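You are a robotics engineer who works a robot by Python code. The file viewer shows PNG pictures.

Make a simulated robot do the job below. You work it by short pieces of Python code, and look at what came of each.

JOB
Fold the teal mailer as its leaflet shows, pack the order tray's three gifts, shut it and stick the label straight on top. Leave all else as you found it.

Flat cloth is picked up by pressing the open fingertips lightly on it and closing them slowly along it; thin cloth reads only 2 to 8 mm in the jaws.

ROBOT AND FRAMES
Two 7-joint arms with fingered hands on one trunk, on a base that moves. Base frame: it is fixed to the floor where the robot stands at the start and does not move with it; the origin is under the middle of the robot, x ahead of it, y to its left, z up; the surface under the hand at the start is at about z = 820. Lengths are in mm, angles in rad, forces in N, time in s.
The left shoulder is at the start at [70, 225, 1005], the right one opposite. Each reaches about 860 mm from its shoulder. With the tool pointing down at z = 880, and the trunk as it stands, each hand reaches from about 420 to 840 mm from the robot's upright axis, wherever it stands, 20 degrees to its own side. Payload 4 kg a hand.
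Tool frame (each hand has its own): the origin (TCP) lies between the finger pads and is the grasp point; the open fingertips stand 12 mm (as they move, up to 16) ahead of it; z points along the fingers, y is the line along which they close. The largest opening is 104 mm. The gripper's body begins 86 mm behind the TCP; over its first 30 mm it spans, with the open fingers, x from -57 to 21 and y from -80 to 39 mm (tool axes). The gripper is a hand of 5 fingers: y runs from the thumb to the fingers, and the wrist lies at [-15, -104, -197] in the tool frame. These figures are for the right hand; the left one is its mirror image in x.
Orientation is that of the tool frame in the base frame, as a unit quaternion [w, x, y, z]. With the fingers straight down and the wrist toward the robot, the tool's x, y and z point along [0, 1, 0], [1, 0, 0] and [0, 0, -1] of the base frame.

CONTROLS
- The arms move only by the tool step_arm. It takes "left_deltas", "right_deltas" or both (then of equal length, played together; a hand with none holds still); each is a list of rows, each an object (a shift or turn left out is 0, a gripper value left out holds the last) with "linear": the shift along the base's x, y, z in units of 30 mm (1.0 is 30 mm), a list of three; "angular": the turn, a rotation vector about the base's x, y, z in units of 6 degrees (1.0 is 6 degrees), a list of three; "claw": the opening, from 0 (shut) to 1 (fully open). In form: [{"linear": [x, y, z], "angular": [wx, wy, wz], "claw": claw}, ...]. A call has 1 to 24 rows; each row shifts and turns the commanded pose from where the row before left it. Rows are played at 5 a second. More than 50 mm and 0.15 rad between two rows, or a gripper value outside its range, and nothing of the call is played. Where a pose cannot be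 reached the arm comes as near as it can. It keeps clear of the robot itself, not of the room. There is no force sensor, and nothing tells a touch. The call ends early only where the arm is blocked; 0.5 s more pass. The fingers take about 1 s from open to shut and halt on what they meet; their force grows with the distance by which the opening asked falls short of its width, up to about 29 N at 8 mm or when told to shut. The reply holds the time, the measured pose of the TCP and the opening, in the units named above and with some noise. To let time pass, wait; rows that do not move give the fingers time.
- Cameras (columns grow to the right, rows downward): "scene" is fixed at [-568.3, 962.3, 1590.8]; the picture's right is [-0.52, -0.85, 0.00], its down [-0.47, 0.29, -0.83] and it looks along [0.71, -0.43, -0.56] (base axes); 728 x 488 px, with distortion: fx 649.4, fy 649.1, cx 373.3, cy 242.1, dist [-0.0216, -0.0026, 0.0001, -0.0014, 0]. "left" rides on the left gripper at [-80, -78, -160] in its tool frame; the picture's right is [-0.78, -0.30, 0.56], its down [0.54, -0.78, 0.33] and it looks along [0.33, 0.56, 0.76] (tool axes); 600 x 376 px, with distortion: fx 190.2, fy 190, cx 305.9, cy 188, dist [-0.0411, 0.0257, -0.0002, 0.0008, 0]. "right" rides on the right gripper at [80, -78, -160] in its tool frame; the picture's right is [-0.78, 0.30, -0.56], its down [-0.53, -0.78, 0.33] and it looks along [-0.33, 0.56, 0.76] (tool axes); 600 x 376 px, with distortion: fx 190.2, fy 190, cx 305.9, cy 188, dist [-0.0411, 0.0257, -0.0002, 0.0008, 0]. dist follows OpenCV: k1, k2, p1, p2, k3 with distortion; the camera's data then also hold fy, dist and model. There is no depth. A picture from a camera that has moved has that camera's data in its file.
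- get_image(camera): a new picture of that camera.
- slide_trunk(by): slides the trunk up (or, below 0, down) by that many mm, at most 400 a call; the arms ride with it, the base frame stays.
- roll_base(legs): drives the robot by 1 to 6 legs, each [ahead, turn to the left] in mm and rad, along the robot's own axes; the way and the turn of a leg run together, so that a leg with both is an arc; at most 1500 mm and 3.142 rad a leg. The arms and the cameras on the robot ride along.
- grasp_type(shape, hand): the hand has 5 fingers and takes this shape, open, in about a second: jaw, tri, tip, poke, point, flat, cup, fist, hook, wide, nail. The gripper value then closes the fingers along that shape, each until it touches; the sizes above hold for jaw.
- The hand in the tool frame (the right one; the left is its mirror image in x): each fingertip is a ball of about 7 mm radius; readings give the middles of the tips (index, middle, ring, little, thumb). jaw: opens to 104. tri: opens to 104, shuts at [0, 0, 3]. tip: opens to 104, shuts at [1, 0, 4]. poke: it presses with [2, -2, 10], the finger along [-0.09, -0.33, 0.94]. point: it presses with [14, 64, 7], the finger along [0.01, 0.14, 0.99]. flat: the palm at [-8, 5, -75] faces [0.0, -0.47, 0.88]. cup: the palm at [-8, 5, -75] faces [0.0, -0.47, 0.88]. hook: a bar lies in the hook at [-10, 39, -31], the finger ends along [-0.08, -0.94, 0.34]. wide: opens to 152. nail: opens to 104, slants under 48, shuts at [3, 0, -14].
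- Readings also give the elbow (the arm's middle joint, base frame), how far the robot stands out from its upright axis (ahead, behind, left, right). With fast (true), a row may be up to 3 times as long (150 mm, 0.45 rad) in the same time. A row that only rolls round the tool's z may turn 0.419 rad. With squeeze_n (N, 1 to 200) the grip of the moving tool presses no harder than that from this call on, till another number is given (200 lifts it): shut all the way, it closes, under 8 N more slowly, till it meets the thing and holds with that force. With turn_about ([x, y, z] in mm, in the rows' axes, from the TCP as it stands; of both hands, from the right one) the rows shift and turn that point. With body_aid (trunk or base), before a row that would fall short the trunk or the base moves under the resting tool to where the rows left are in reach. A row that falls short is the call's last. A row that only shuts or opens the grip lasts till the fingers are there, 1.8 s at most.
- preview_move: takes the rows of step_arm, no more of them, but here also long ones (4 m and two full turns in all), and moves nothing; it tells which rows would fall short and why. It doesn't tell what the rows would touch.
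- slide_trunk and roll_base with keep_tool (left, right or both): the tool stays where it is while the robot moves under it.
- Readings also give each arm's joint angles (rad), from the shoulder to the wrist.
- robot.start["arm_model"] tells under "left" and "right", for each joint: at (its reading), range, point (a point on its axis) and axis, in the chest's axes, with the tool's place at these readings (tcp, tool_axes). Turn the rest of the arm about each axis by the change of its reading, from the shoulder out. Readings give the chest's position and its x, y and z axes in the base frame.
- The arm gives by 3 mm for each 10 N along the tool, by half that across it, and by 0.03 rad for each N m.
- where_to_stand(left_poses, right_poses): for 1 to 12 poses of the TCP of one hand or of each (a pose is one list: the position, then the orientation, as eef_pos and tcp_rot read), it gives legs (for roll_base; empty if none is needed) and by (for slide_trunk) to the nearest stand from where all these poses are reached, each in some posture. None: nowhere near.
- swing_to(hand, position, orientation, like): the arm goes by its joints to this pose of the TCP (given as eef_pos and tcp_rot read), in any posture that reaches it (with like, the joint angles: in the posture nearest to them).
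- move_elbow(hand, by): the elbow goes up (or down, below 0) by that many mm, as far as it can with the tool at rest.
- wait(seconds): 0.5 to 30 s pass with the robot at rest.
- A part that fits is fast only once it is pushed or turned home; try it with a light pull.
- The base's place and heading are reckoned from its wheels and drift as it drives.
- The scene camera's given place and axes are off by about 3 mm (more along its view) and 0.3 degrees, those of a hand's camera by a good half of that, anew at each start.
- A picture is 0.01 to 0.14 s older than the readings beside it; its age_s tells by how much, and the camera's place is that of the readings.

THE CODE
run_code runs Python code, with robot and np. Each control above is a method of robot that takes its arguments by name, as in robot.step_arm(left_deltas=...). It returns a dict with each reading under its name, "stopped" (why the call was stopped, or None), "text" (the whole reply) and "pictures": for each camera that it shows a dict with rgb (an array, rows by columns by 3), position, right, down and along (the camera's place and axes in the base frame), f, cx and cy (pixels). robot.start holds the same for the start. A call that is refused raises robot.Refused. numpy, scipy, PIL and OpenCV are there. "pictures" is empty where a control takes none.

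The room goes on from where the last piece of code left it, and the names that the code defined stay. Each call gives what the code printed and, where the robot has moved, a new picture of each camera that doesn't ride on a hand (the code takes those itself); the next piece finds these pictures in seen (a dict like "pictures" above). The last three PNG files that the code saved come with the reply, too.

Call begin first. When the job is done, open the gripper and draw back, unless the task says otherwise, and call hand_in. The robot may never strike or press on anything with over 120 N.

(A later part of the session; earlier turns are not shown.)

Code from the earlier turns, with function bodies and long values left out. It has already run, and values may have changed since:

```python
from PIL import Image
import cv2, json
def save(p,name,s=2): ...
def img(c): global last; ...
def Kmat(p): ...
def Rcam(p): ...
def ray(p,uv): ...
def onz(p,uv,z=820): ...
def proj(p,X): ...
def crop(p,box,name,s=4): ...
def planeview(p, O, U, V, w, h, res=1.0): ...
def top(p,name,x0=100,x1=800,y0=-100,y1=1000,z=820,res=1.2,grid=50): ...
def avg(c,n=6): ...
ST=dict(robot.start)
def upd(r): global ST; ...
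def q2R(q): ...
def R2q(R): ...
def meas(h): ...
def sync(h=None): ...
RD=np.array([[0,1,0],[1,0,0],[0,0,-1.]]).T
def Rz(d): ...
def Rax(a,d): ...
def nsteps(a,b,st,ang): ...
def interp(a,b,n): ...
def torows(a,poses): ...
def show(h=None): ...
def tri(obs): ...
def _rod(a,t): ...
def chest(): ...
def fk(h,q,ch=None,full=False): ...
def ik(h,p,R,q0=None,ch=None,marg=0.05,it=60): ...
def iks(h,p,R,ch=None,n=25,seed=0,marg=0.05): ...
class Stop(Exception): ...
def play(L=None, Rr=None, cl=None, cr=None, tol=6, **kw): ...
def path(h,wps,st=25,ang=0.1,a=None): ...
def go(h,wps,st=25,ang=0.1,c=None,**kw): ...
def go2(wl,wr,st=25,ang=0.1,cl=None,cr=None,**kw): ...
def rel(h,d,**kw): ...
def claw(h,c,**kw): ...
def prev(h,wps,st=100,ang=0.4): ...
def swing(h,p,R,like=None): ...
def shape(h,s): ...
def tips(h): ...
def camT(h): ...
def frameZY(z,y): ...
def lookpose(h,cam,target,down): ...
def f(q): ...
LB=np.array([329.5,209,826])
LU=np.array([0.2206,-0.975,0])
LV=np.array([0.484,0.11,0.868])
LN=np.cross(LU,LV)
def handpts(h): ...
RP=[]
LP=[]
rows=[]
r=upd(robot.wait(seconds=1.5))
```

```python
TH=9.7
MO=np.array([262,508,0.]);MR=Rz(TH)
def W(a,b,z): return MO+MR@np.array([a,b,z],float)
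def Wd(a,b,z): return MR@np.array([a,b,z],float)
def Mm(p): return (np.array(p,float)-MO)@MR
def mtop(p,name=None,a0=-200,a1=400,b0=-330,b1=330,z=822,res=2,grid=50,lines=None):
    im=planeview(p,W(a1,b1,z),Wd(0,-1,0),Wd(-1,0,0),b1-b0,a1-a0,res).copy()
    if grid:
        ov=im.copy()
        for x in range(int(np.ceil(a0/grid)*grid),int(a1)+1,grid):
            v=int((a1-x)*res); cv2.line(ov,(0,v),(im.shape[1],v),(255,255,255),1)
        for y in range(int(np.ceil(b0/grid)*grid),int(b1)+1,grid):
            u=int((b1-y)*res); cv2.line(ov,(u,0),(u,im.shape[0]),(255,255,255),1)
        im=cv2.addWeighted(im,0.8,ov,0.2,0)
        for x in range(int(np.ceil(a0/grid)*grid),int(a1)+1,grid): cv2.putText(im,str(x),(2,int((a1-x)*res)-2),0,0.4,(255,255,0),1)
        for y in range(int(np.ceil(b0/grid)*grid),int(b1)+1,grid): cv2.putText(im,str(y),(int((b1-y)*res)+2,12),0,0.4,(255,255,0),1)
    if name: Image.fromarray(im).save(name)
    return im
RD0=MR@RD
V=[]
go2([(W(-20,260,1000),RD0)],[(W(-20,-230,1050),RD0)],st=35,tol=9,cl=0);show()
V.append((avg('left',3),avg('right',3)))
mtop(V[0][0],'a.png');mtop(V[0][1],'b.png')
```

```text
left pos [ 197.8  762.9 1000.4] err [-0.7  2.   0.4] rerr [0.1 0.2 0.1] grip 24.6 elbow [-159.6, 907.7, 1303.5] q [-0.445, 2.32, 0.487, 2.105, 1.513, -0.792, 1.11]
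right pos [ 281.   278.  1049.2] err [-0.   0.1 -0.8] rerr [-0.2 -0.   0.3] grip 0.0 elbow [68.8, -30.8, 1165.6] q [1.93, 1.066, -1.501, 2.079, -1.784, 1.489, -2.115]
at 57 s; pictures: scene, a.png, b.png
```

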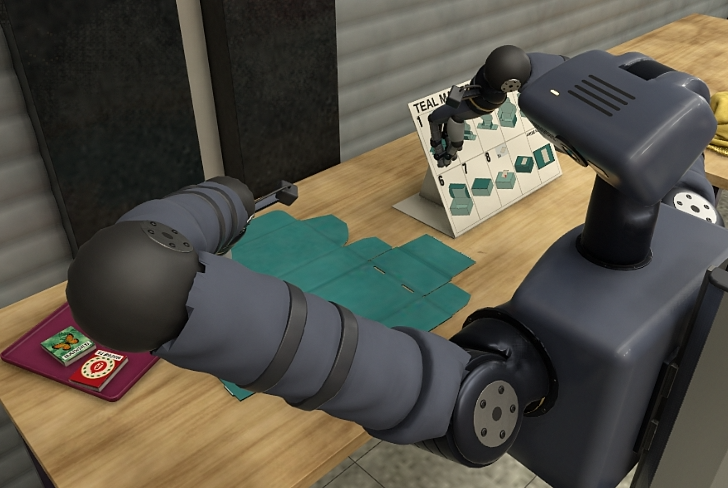

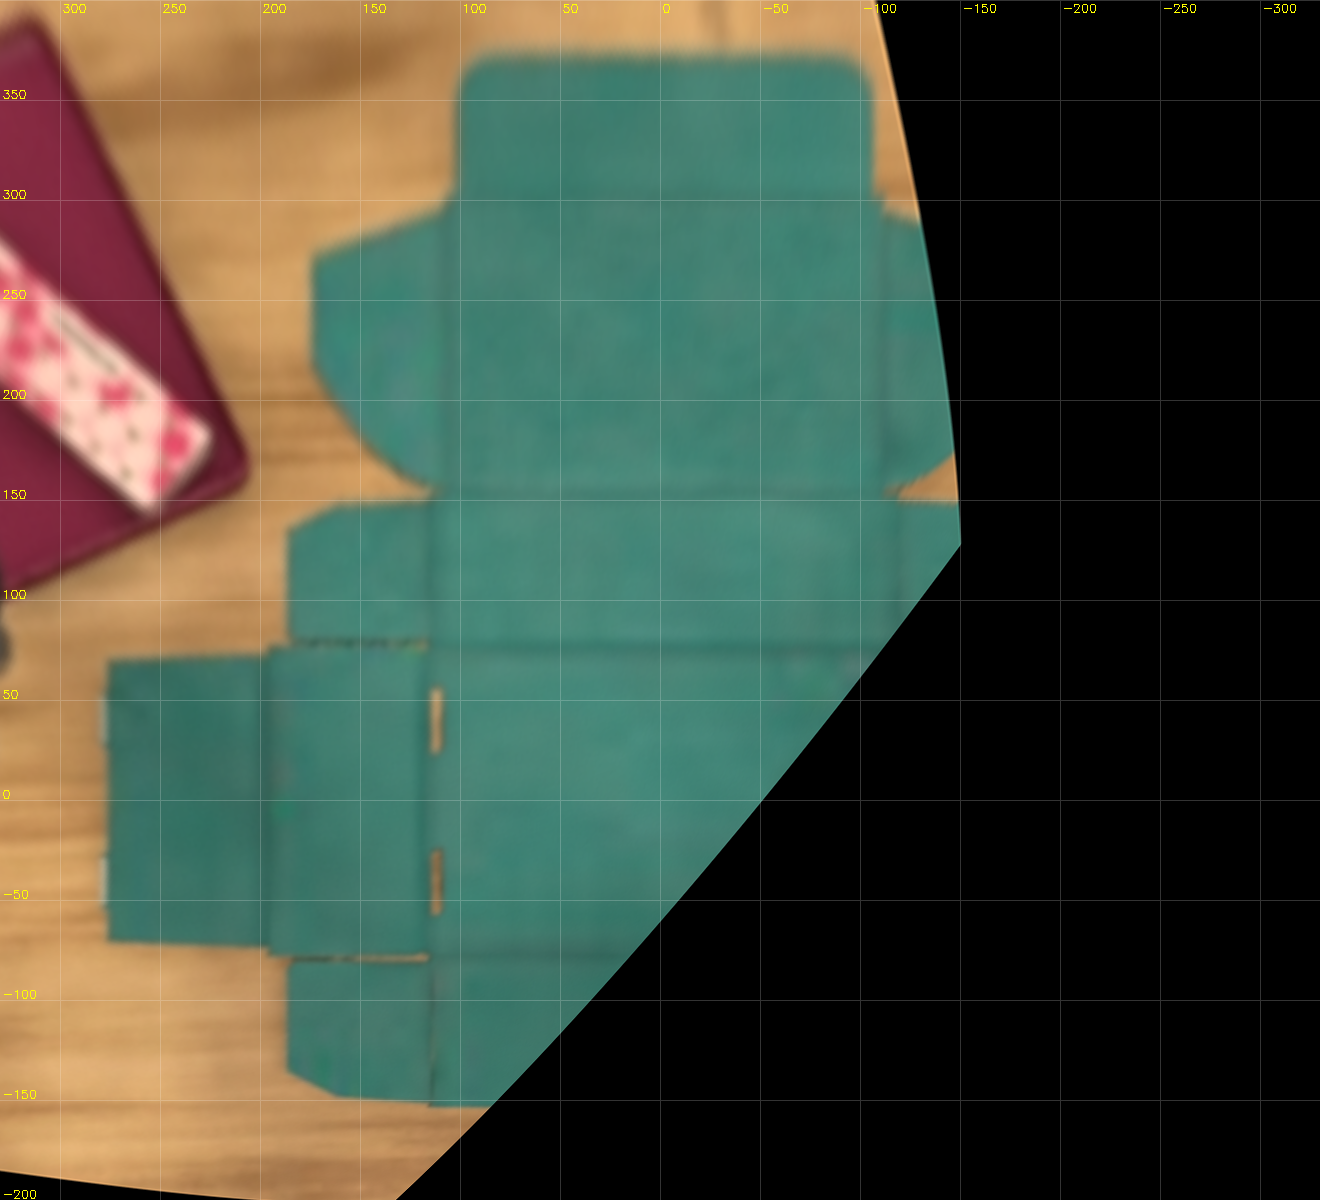

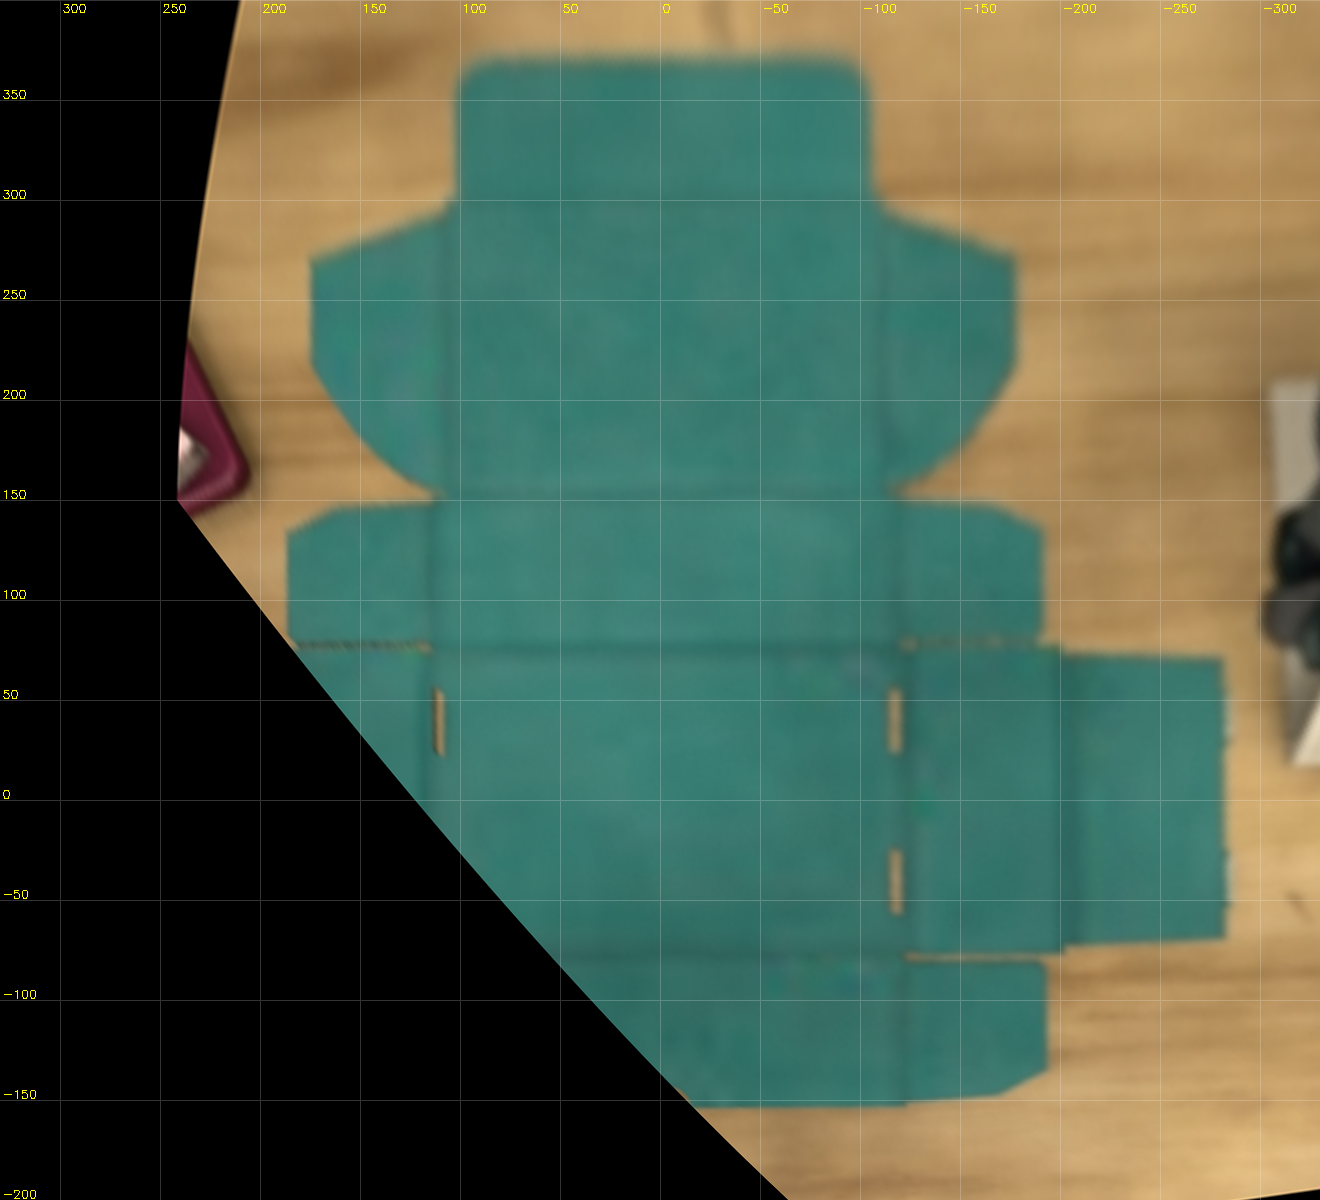

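```python
MO=W(-0.5,-2.5,0)
r=upd(robot.move_elbow(hand='left',by=-200));show('left')
shape('right','nail');shape('left','nail')
ims=[]
for c in (1,0.6,0.45,0.35,0.25,0.12,0):
    claw('right',c);print(c,ST['right_grip_width'],ST['right_fingertips'])
    if c in(0.6,0.35,0.12,0):
        p=img('right');ims.append(cv2.resize(p['rgb'][120:320,230:430],None,fx=2,fy=2,interpolation=cv2.INTER_CUBIC))
Image.fromarray(np.hstack(ims)).save('a.png')
claw('right',0.4)
crop(avg('scene'),(400,40,540,180),'b.png',6)
```

```text
left pos [196.4 762.3 999.3] err [-2.1  1.4 -0.7] rerr [0.2 0.3 0.1] grip 0.2 elbow [-135.5, 966.8, 1165.5] q [-1.15, 2.019, 1.405, 2.103, 1.299, -1.304, 1.011]
right nail [[0.9, 57.4, 2.5], [-9.4, -5.8, -44.0], [-25.2, -9.3, -51.2], [-36.4, -9.6, -58.7], [-0.7, -55.6, 1.5]] 92.0
left nail [[-2.2, 53.7, 4.3], [9.8, -3.8, -46.3], [25.6, -9.1, -50.5], [36.3, -9.5, -58.3], [0.5, -53.2, 4.9]] 96.2
1 103.5 [[-0.5, 58.3, 1.9], [-8.7, -4.1, -47.2], [-23.3, -8.7, -55.4], [-35.0, -8.3, -61.7], [-0.7, -59.1, 2.0]]
0.6 63.3 [[-0.1, 37.6, -3.9], [-8.9, -4.3, -47.9], [-24.5, -6.3, -55.0], [-36.4, -8.0, -61.2], [0.0, -37.8, -3.0]]
0.45 44.1 [[1.6, 28.4, -14.3], [-8.9, -4.3, -47.9], [-25.5, -6.8, -56.5], [-37.1, -7.7, -62.4], [0.5, -29.2, -13.9]]
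0.35 34.4 [[2.7, 23.9, -14.3], [-8.8, -4.4, -47.2], [-25.5, -6.8, -56.5], [-36.8, -7.9, -61.9], [1.2, -24.9, -14.6]]
0.25 24.2 [[3.4, 16.9, -13.6], [-8.8, -3.5, -47.8], [-25.5, -6.8, -56.5], [-37.2, -8.3, -62.5], [1.8, -19.8, -16.2]]
0.12 14.1 [[4.1, 13.3, -14.4], [-9.0, -4.3, -46.7], [-24.8, -7.2, -54.9], [-37.2, -8.3, -62.5], [3.4, -14.7, -15.5]]
0 0.0 [[3.6, 4.0, -13.0], [-9.0, -4.3, -46.7], [-25.3, -7.3, -55.8], [-37.2, -8.3, -62.5], [2.0, -7.2, -15.3]]
at 78 s; pictures: scene, a.png, b.png
```

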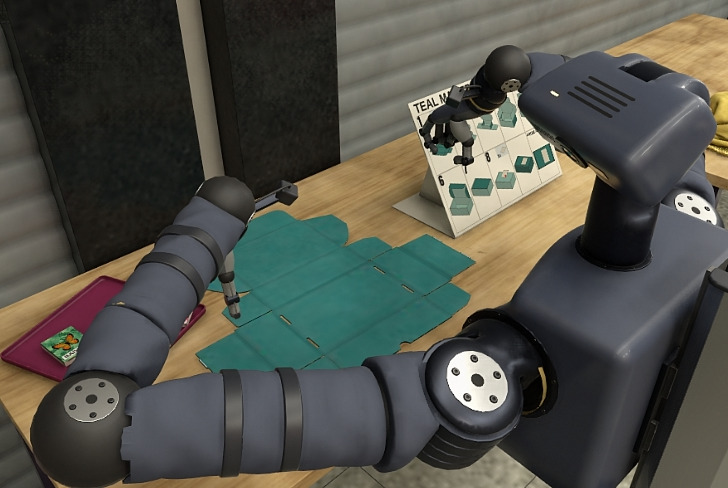

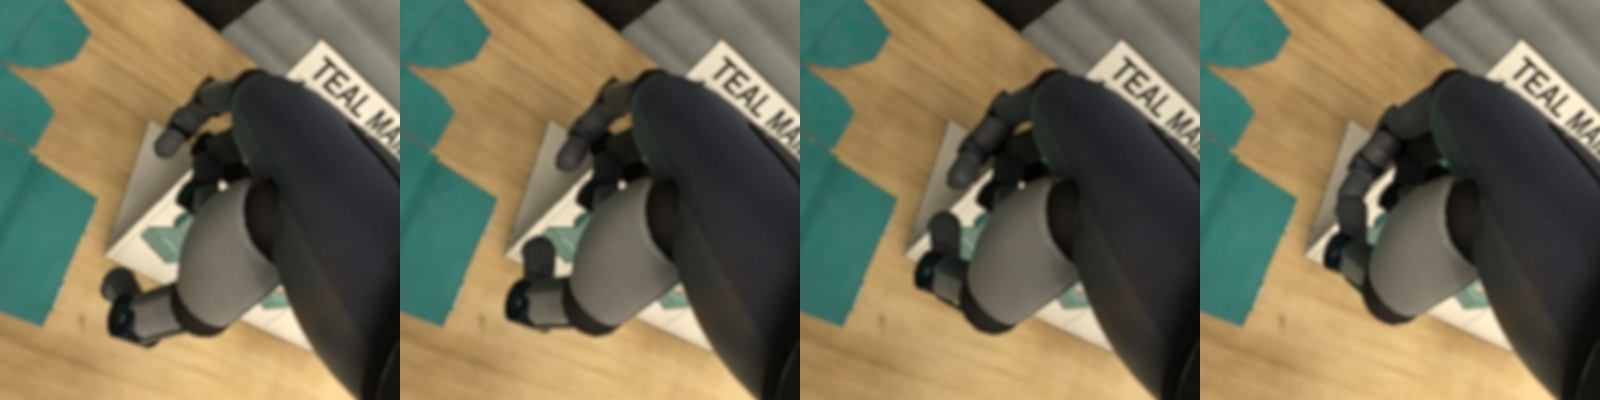

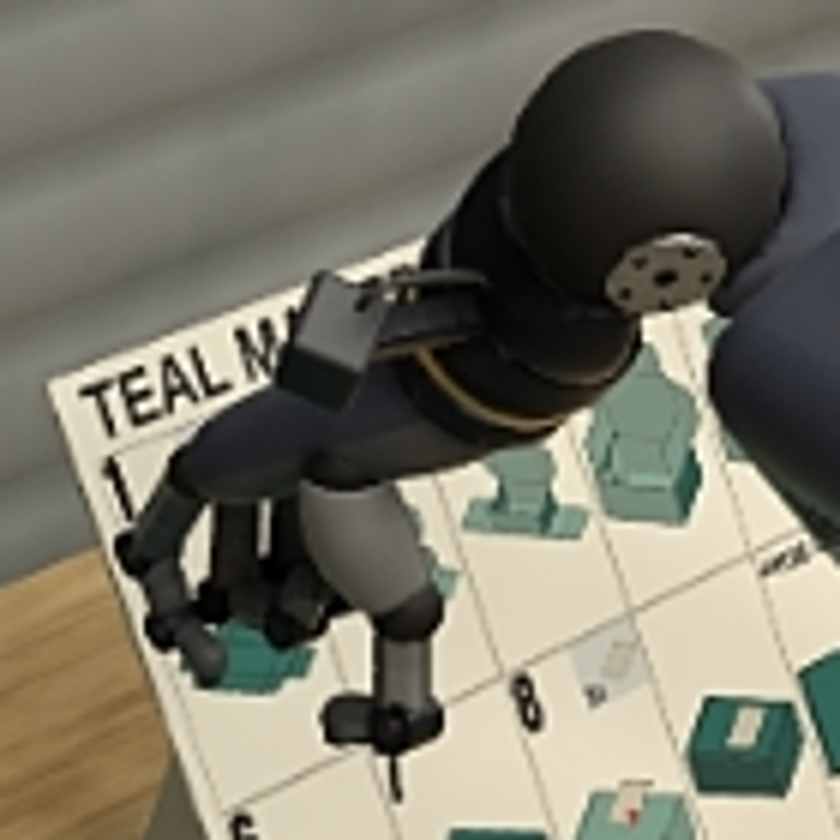

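```python
def yawR(d): return Rz(TH+d)@RD
shape('left','jaw')
go('left',[(W(20,70,900),yawR(-50))],c=0.5,st=30)
upd(robot.wait(seconds=1));show('left');print(Mm(tips('left')).round(1))
go('left',[W(20,70,845)],st=15)
for z in np.arange(840,827,-1.5):
    go('left',[W(20,70,z)],tol=9)
    print(z,(Mm(meas('left')[0])).round(1),Mm(tips('left'))[:,2].round(1),np.array(ST['left_fingertips'])[[0,1,4]].tolist(),ST['time_s'])
```

```text
left jaw [[-6.3, 57.1, 2.9], [10.9, 54.1, 3.9], [27.9, 53.2, 1.7], [43.8, 46.7, -14.0], [-0.5, -58.5, 2.1]] 96.0
left pos [270.8 580.7 899.7] err [ 1.   2.9 -0.3] rerr [-0.  -0.3 -0.1] grip 51.6 elbow [-0.9, 870.7, 1203.2] q [-1.171, 2.546, 1.025, 1.801, 1.637, -0.574, 0.309]
[[ 3.790e+01  4.280e+01  8.953e+02]
 [ 5.090e+01  5.470e+01  8.956e+02]
 [ 6.320e+01  6.410e+01  8.995e+02]
 [ 7.700e+01  7.260e+01  9.111e+02]
 [-3.000e-01  9.910e+01  8.966e+02]]
MSG ['left hand out of reach, approached as far as the arm can: row 1 (row 1: joint 1, 2 at its end (1 is at the shoulder); short by 4.0 mm and 0.0 rad)']
STOPPED None
left pos [269.2 581.5 889.1] err [-0.6  3.7 44.1] rerr [-0.  -0.3 -0.1] grip 51.6 elbow [-1.5, 869.3, 1201.7] q [-1.162, 2.557, 0.986, 1.805, 1.634, -0.538, 0.318]
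right pos [ 281.1  277.9 1049.3] err [ 0.1 -0.  -0.7] rerr [-0.1 -0.1  0.3] grip 41.9 elbow [66.6, -33.0, 1168.1] q [1.96, 1.066, -1.531, 2.077, -1.773, 1.478, -2.115]
Traceback (most recent call last):
  File "code18", line 6, in <module>
    go('left',[W(20,70,845)],st=15)
    ~~^^^^^^^^^^^^^^^^^^^^^^^^^^^^^
Stop
at 85 s; pictures: scene
```

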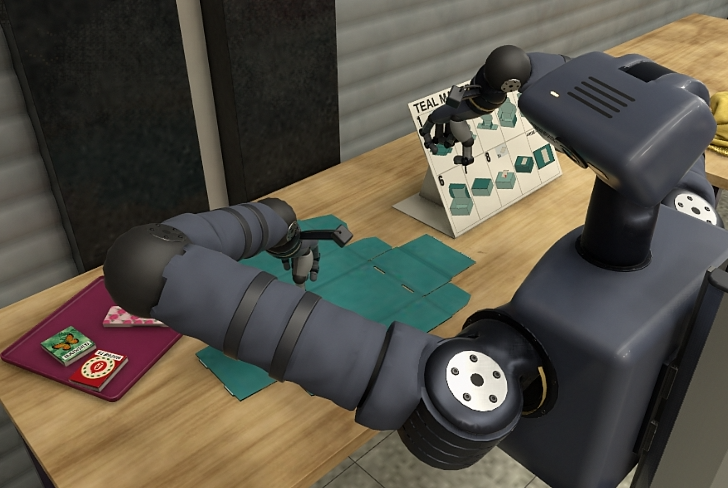

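```python
np.set_printoptions(suppress=True,linewidth=160)
go('left',[W(20,120,1000)],st=30,tol=9)
for h,p,R in (('left',W(20,120,1000),yawR(-50)),('left',W(20,70,835),yawR(-50)),('left',W(20,70,835),yawR(0)),('right',W(-130,-60,820),yawR(0)),('right',W(20,-70,835),yawR(50)),('right',W(280,-70,835),yawR(0))):
    print(h,Mm(p).round())
    seen_=[]
    for o in iks(h,p,R,n=40):
        if all(np.abs(o[1]-s).max()>1 for s in seen_):
            seen_.append(o[1]);print('   ',round(o[0],2),o[1].round(2),Mm(o[2]).round())
```

```text
left [  20.  120. 1000.]
    0.55 [ 1.31  0.66 -0.91  1.78  1.38 -1.45  0.1 ] [-200.  424. 1044.]
    0.13 [-0.93  2.44  1.01  1.78  2.02 -0.73  0.  ] [-246.  433. 1249.]
    0.07 [ 2.4   0.56 -2.43  1.77 -0.78  0.55  2.93] [-259.  398. 1302.]
left [ 20.  70. 835.]
    0.74 [ 0.95  0.55 -0.95  1.78  1.04 -1.25  0.09] [-220.  393.  943.]
    0.21 [ 1.62  0.65 -1.85  1.78 -1.8   0.7  -2.79] [-189.  418. 1109.]
    0.07 [ 0.54 -0.33  0.06  1.78  0.16 -1.87 -0.76] [-280.  125.  844.]
    0.07 [ 2.07  0.38 -2.5   1.78  1.67 -0.2   0.42] [-181.  345. 1235.]
    0.06 [ 0.65  0.23 -0.46  1.78 -2.41  1.6   2.94] [-250.  298.  855.]
left [ 20.  70. 835.]
    0.62 [ 1.66  0.49 -1.9   1.89  0.88 -1.22  1.6 ] [-163.  372. 1122.]
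    0.52 [ 1.79  0.44 -2.05  1.89 -2.21  1.12 -1.46] [-161.  359. 1158.]
    0.27 [ 0.79  0.31 -0.84  1.89  0.33 -1.73  0.88] [-226.  320.  886.]
    0.07 [ 0.81  0.33 -0.87  1.89 -2.79  1.72 -2.23] [-222.  326.  892.]
right [-130.  -60.  820.]
    0.13 [ 1.21  0.58 -1.57  2.38 -2.57  1.78 -1.43] [-181. -380.  999.]
    0.13 [ 1.47  0.55 -1.82  2.38  0.68 -1.64  1.9 ] [-160. -373. 1066.]
    0.11 [ 0.07 -0.16 -0.53  2.38  2.71  1.9  -2.88] [-414. -160.  778.]
    0.1 [ 0.08 -0.13 -0.54  2.38 -0.41 -1.91  0.29] [-409. -168.  778.]
right [ 20. -70. 835.]
    0.7 [ 0.9   0.6  -0.89  1.81  1.03 -1.27  0.08] [-220. -390.  936.]
    0.22 [ 1.62  0.72 -1.85  1.81 -1.81  0.7  -2.78] [-188. -420. 1108.]
    0.07 [ 0.62  0.25 -0.4   1.81 -2.42  1.63  2.93] [-249. -292.  849.]
    0.06 [ 0.54 -0.34  0.12  1.81  0.13 -1.9  -0.79] [-277. -111.  843.]
    0.06 [ 2.07  0.45 -2.5   1.81  1.57 -0.22  0.49] [-177. -350. 1233.]
right [280. -70. 835.]
at 87 s; pictures: scene
```

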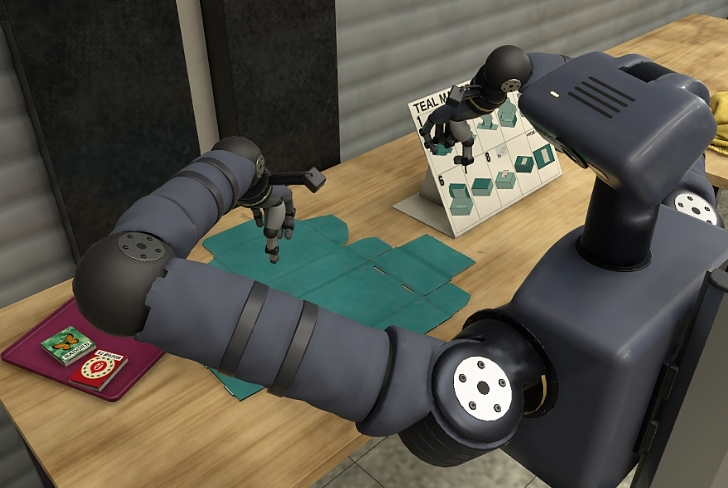

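```python
go('right',[W(-80,-250,1150)],st=30,tol=9)
go('left',[W(20,230,1130)],st=30,tol=9);show()
def tryswing(h,p,R,q0):
    q,e=ik(h,p,R,q0);print('target',q.round(2),round(e,2))
    try:
        swing(h,p,R,like=q);upd(robot.wait(seconds=0.5));show(h);return True
    except robot.Refused as ex: print('refused',ex);return False
tryswing('left',W(20,230,1130),yawR(-40),[1.31,0.66,-0.91,1.78,1.38,-1.45,0.1])
```

```text
left pos [ 241.5  735.9 1131.1] err [-1.4  0.4  1.1] rerr [-0.1 -0.2 -0. ] grip 51.3 elbow [-105.5, 923.9, 1243.9] q [-0.834, 2.257, 1.21, 1.538, 2.187, -1.183, -0.281]
right pos [ 226.3  247.8 1150.6] err [1.1 2.3 0.6] rerr [-0.1  0.1 -0.5] grip 42.1 elbow [44.9, -43.7, 1195.6] q [2.15, 1.098, -1.37, 2.049, -1.543, 1.719, -2.176]
target [ 1.56  0.78 -0.79  1.6   1.52 -1.7   0.08] 0.01
left pos [ 243.5  736.  1130.8] err [0.6 0.5 0.8] rerr [-0.3 -0.  -0.1] grip 51.3 elbow [-46.6, 927.9, 1134.4] q [1.682, 0.845, -0.986, 1.593, 1.628, -1.588, 0.075]
at 96 s; pictures: scene
```

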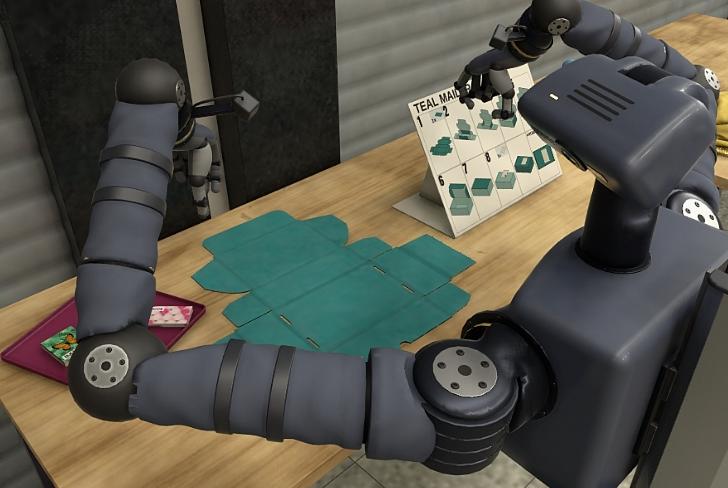

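```python
go('left',[W(0,300,1100)],st=30,tol=9)
go('right',[(W(-30,-120,1190),yawR(30))],st=30,tol=9);show('right')
ok=tryswing('right',W(-30,-120,1190),yawR(30),[1.68,0.845,-0.986,1.593,1.628,-1.588,0.075])
```

```text
right pos [ 252.2  382.8 1192. ] err [-0.4  0.7  2. ] rerr [-0.2 -0.1 -0.3] grip 42.1 elbow [109.8, 47.6, 1236.7] q [2.091, 0.744, -1.326, 1.735, -1.426, 1.532, -2.559]
target [ 1.87  0.68 -1.02  1.74  1.57 -1.71  0.59] 0.02
right pos [ 252.8  382.3 1189.9] err [ 0.2  0.2 -0.1] rerr [-0.1  0.  -0. ] grip 42.1 elbow [121.4, 54.0, 1217.2] q [1.99, 0.724, -1.19, 1.735, 1.656, -1.611, 0.583]
at 104 s; pictures: scene
```

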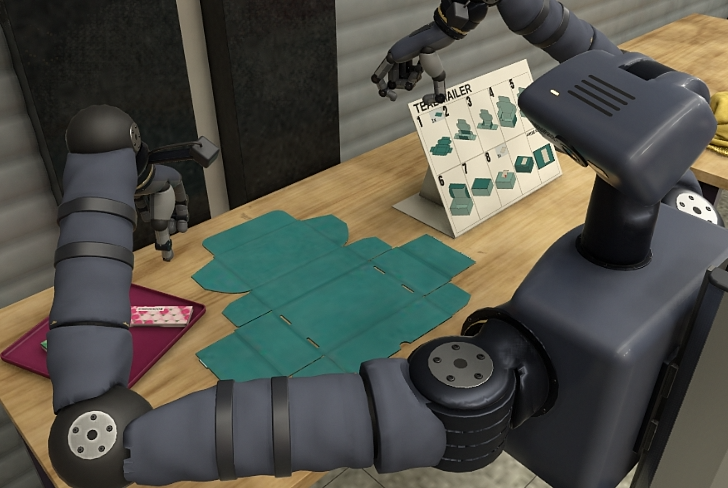

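```python
go('right',[(W(-110,-150,1000),yawR(10))],st=30,tol=9);show('right')
go('left',[(W(20,70,900),yawR(-50))],c=0.5,st=30)
upd(robot.wait(seconds=1));show('left');print(Mm(tips('left')).round(1))
go('left',[W(20,70,845)],st=15)
for z in np.arange(840,827,-1.5):
    go('left',[W(20,70,z)],tol=9)
    print(z,(Mm(meas('left')[0])).round(1),Mm(tips('left'))[:,2].round(1),np.array(ST['left_fingertips'])[[0,1,4]].tolist(),ST['time_s'])
```

```text
right pos [ 178.9  336.9 1001.8] err [ 0.1 -2.2  1.8] rerr [ 0.   0.  -0.2] grip 42.1 elbow [90.4, -16.1, 1144.0] q [1.7, 1.005, -1.333, 2.436, 1.262, -1.552, 1.264]
left pos [270.4 577.9 899.9] err [ 0.6  0.1 -0.1] rerr [-0.1  0.3  0.1] grip 51.3 elbow [-2.1, 883.2, 1027.7] q [1.271, 0.641, -1.197, 1.799, 1.246, -1.175, 0.215]
[[ 37.1  40.1 895.4]
 [ 50.   52.1 895.6]
 [ 62.3  61.5 899.3]
 [ 76.3  70.1 910.8]
 [ -1.3  96.3 897. ]]
840.0 [ 21.4  70.  838.7] [834.1 834.3 838.  849.5 835.8] [[-6.6, 33.5, 4.5], [11.0, 32.7, 4.2], [0.3, -34.2, 3.0]] 112.3
838.5 [ 21.1  69.4 838. ] [833.4 833.6 837.3 848.8 835.1] [[-6.6, 33.5, 4.5], [11.0, 32.7, 4.2], [0.3, -34.2, 3.0]] 112.8
837.0 [ 20.1  69.  835.7] [831.2 831.4 835.1 846.7 832.8] [[-6.6, 33.5, 4.5], [11.0, 32.7, 4.2], [0.3, -34.2, 3.0]] 113.2
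835.5 [ 19.2  70.1 834.9] [830.5 830.7 834.5 846.  831.9] [[-6.6, 33.5, 4.5], [11.0, 32.7, 4.2], [0.3, -34.2, 3.0]] 113.9
834.0 [ 18.9  69.8 834.8] [830.4 830.6 834.4 845.9 831.8] [[-6.6, 33.5, 4.5], [11.0, 32.7, 4.2], [0.3, -34.2, 3.0]] 114.2
832.5 [ 19.3  69.7 834.6] [830.2 830.5 834.2 845.8 831.5] [[-6.6, 33.5, 4.5], [11.0, 32.7, 4.2], [0.3, -34.2, 3.0]] 114.9
831.0 [ 20.1  68.9 834.1] [829.6 829.9 833.7 845.2 831.6] [[-6.6, 33.5, 4.5], [11.0, 32.7, 4.2], [-0.8, -34.2, 2.5]] 115.6
829.5 [ 19.4  69.6 835.5] [831.2 831.7 835.1 846.7 832.3] [[-6.6, 33.5, 4.5], [10.6, 31.7, 3.9], [-0.3, -35.2, 3.0]] 116.3
828.0 [ 19.1  70.  835.3] [830.9 831.7 834.9 846.4 831.5] [[-6.6, 33.5, 4.5], [10.8, 33.1, 3.6], [0.2, -34.1, 3.8]] 116.9
at 117 s; pictures: scene
```

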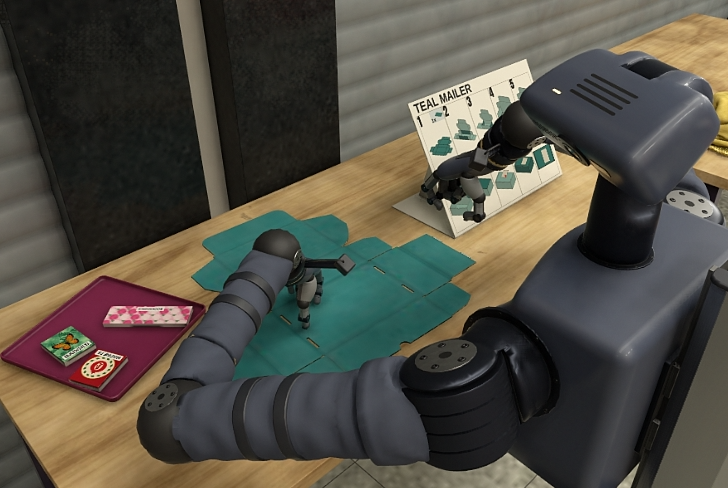

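```python
go('left',[W(25,75,860)],st=15,tol=12)
r=upd(robot.slide_trunk(by=110,keep_tool='both'));upd(robot.wait(seconds=1));print(r['chest position']);show();sync()
def tipT(h,i): return np.array(ST[h+'_fingertips'][i],float)
def at(R,pt,X): return (np.array(X,float)-R@np.array(pt,float),R)
claw('right',0.45);print(ST['right_fingertips'],ST['right_grip_width'])
TT=np.array([0.7,-29.2,-14.2])
RN=Rax(Wd(0,1,0),-10)@yawR(0);print(Mm(MO+RN[:,1]))
go('right',[at(RN,TT,W(-172,-50,880))],st=25);show('right')
go('right',[at(RN,TT,W(-172,-50,840))],st=20)
for z in np.arange(836,824,-1.5):
    go('right',[at(RN,TT,W(-172,-50,z))],tol=9)
    p,R=meas('right');print(z,Mm(p+R@TT).round(1),np.array(ST['right_fingertips'])[[0,4]].tolist())
    if Mm(p+R@TT)[2]-z>3.5:break
save(avg('right',2),'right.png');save(avg('left',2),'left.png')
```

```text
[-257.1, 419.2, 1214.8]
left pos [274.9 582.5 860. ] err [ 1.  -1.1  0. ] rerr [-0.2  0.3  0.2] grip 52.5 elbow [-24.3, 871.4, 1076.3] q [1.037, 0.621, -1.316, 1.66, 1.065, -0.897, 0.131]
right pos [ 180.6  336.3 1001.8] err [ 1.8 -2.8  1.8] rerr [ 0.1 -0.1 -0.2] grip 42.1 elbow [87.4, -20.2, 1195.2] q [1.461, 1.031, -1.522, 2.487, 0.873, -1.422, 1.34]
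[[1.5, 31.7, -14.4], [-8.4, -3.5, -47.8], [-24.4, -7.4, -55.5], [-37.2, -8.3, -62.5], [0.9, -31.0, -15.1]] 46.7
[0.98480775 0.         0.17364818]
right pos [128.1 432.1 872.2] err [-3.6  0.3  1.1] rerr [-0.3  0.3  0.2] grip 46.7 elbow [134.9, 119.1, 1071.6] q [1.082, 0.51, -1.829, 2.347, 0.141, -1.801, 1.836]
836.0 [-174.9  -49.2  835.7] [[1.5, 31.7, -14.4], [0.9, -31.0, -15.1]]
834.5 [-174.   -50.   835.2] [[1.5, 31.7, -14.4], [0.9, -31.0, -15.1]]
833.0 [-174.6  -49.3  834. ] [[1.5, 31.7, -14.4], [0.9, -31.0, -15.1]]
831.5 [-173.3  -48.1  831.6] [[1.5, 31.7, -14.4], [0.9, -31.0, -15.1]]
830.0 [-173.7  -48.8  831.5] [[1.5, 31.7, -14.4], [0.9, -31.0, -15.1]]
828.5 [-174.3  -47.7  830.1] [[1.5, 31.7, -14.4], [0.9, -31.0, -15.1]]
827.0 [-174.1  -47.4  828.4] [[1.5, 31.7, -14.4], [0.9, -31.0, -15.1]]
825.5 [-173.8  -47.1  828.3] [[1.5, 31.7, -14.4], [0.9, -31.0, -15.1]]
at 129 s; pictures: scene, right.png, left.png
```

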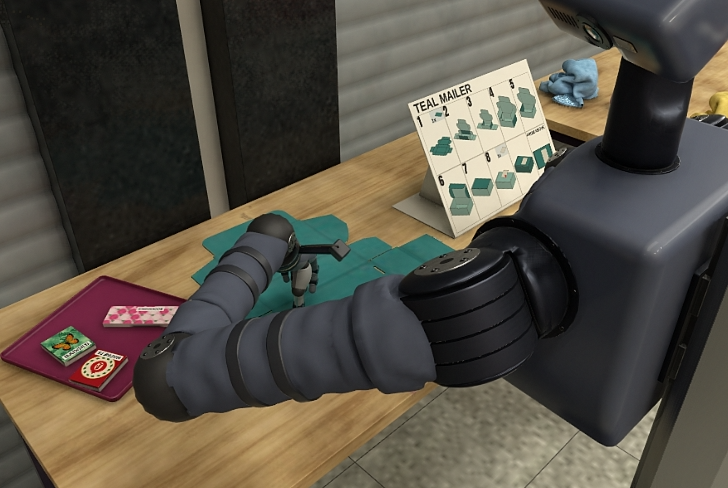

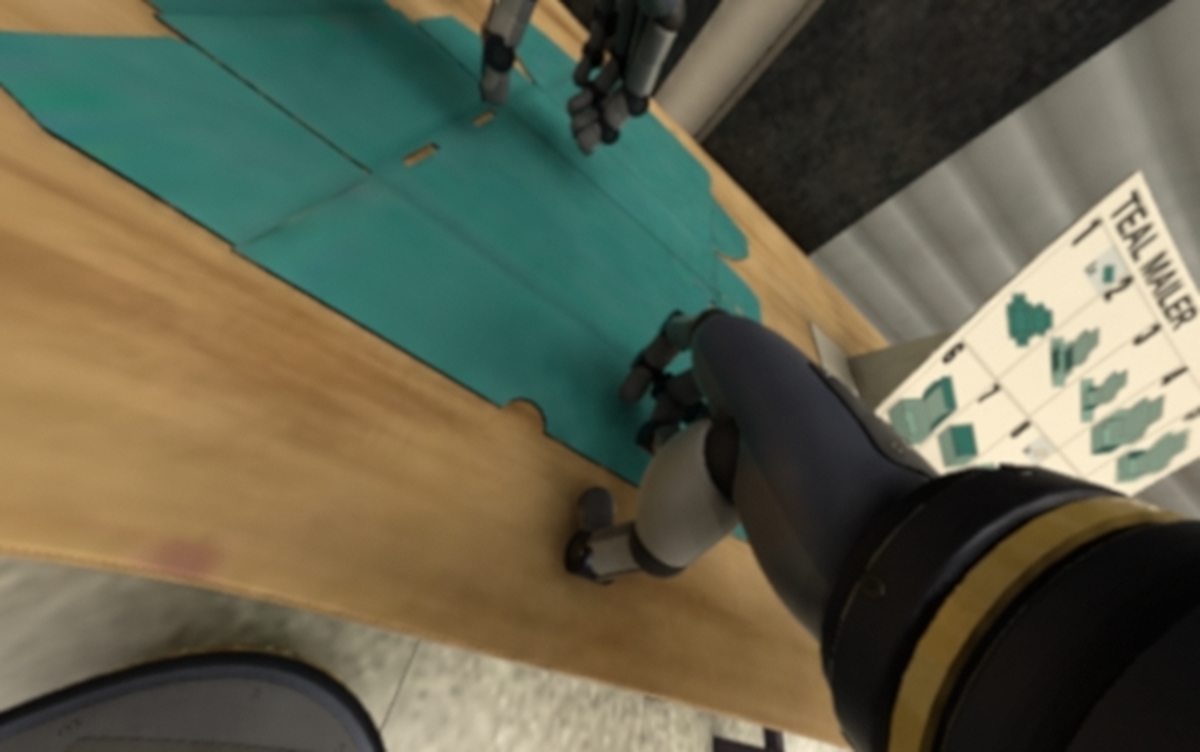

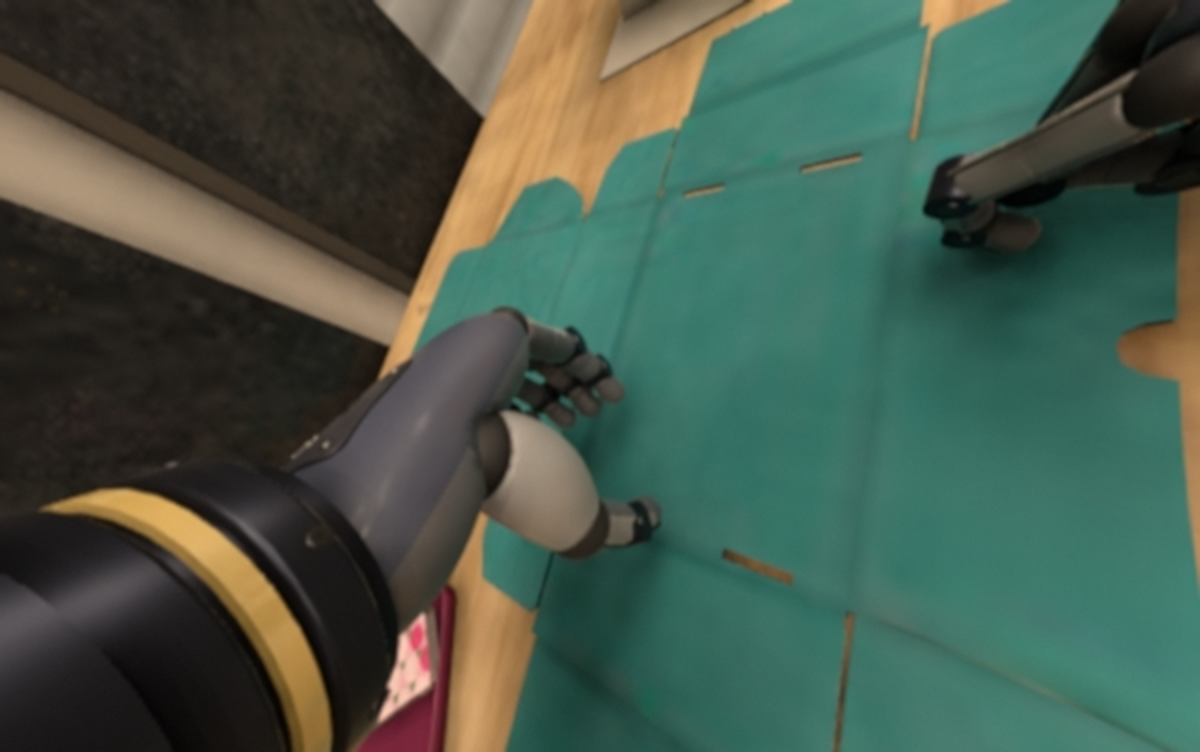

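```python
go('right',[at(RN,TT,W(-172,-50,836))],tol=9)
go('left',[W(25,70,840)],st=15);go('left',[W(25,70,831.5)],st=5,tol=9);show('left')
TT=np.array([0.9,-31,-15.1])
RN=Rax(Wd(0,1,0),-4)@yawR(0)
go('right',[at(RN,TT,W(-170,-50,836))],tol=9)
def tp(h,pt): p,R=meas(h);return Mm(p+R@np.array(pt)).round(1)
for z in (832,830,828.5,827):
    go('right',[at(RN,TT,W(-170,-50,z))],tol=9);print(z,tp('right',TT))
ims=[]
def ccrop(p,X,w=100,s=3):
    u,v=proj(p,X)[0];u=int(np.clip(u,w,p['rgb'].shape[1]-w));v=int(np.clip(v,w*3//4,p['rgb'].shape[0]-w*3//4))
    return cv2.resize(p['rgb'][v-w*3//4:v+w*3//4,u-w:u+w],None,fx=s,fy=s,interpolation=cv2.INTER_CUBIC)
for a in (-164,-160,-156,-152):
    go('right',[at(RN,TT,W(a,-50,827))],tol=9);print(a,tp('right',TT),np.array(ST['right_fingertips'])[[0,4]].tolist(),ST['right_grip_width'])
    ims.append(ccrop(img('right'),W(-153,-30,822),80,4))
Image.fromarray(np.vstack([np.hstack(ims[:2]),np.hstack(ims[2:])])).save('a.png')
```

```text
left pos [273.6 578.5 833.3] err [-1.2 -0.2  1.8] rerr [-0.1 -0.2  0. ] grip 52.4 elbow [-29.0, 869.0, 1065.2] q [0.995, 0.599, -1.328, 1.621, 1.026, -0.852, 0.124]
832 [-171.3  -48.2  831.6]
830 [-170.9  -49.   830.3]
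828.5 [-172.7  -48.9  828.2]
827 [-172.8  -48.8  828. ]
-164 [-166.5  -48.   828.4] [[1.5, 31.7, -14.4], [0.8, -31.0, -15.1]] 47.1
-160 [-162.8  -48.7  828.9] [[1.5, 31.7, -14.4], [0.8, -31.0, -15.1]] 47.0
-156 [-158.6  -47.6  827.6] [[1.5, 31.7, -14.4], [1.6, -31.0, -14.4]] 47.0
-152 [-156.6  -48.6  829.1] [[1.5, 31.7, -14.4], [1.8, -31.4, -14.3]] 47.6
at 136 s; pictures: scene, a.png
```

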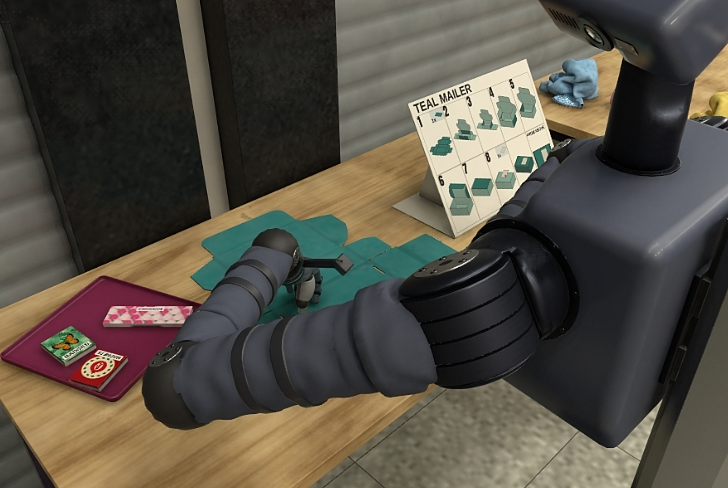

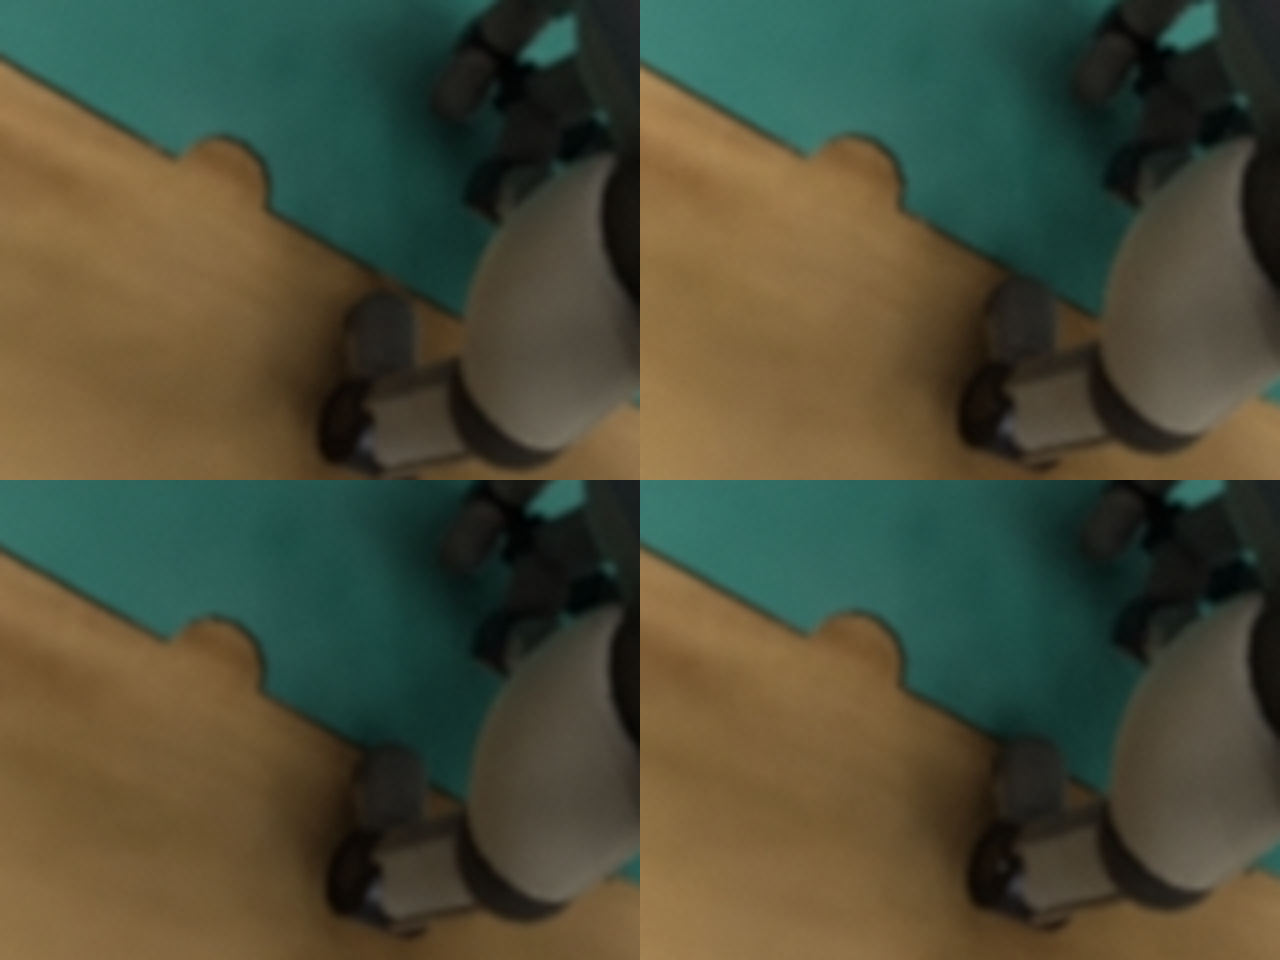

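```python
ims=[]
for a,z in ((-152,831),(-152,835),(-151,840),(-149,847)):
    go('right',[at(RN,TT,W(a,-50,z))],tol=9);print(a,z,tp('right',TT),np.array(ST['right_fingertips'])[[0,4]].tolist(),ST['right_grip_width'])
    ims.append(ccrop(img('right'),W(-153,-30,822),80,4))
Image.fromarray(np.vstack([np.hstack(ims[:2]),np.hstack(ims[2:])])).save('a.png')
save(img('left'),'left.png')
```

```text
-152 831 [-154.2  -49.   832.4] [[1.5, 31.7, -14.4], [1.8, -31.4, -14.3]] 48.0
-152 835 [-154.7  -48.   835.8] [[1.5, 31.7, -14.4], [1.1, -31.3, -15.8]] 46.3
-151 840 [-152.1  -49.2  839.6] [[1.5, 31.7, -14.4], [1.1, -31.3, -15.8]] 46.3
-149 847 [-150.1  -48.6  847.1] [[1.5, 31.7, -14.4], [1.1, -31.3, -15.8]] 46.3
at 140 s; pictures: scene, a.png, left.png
```

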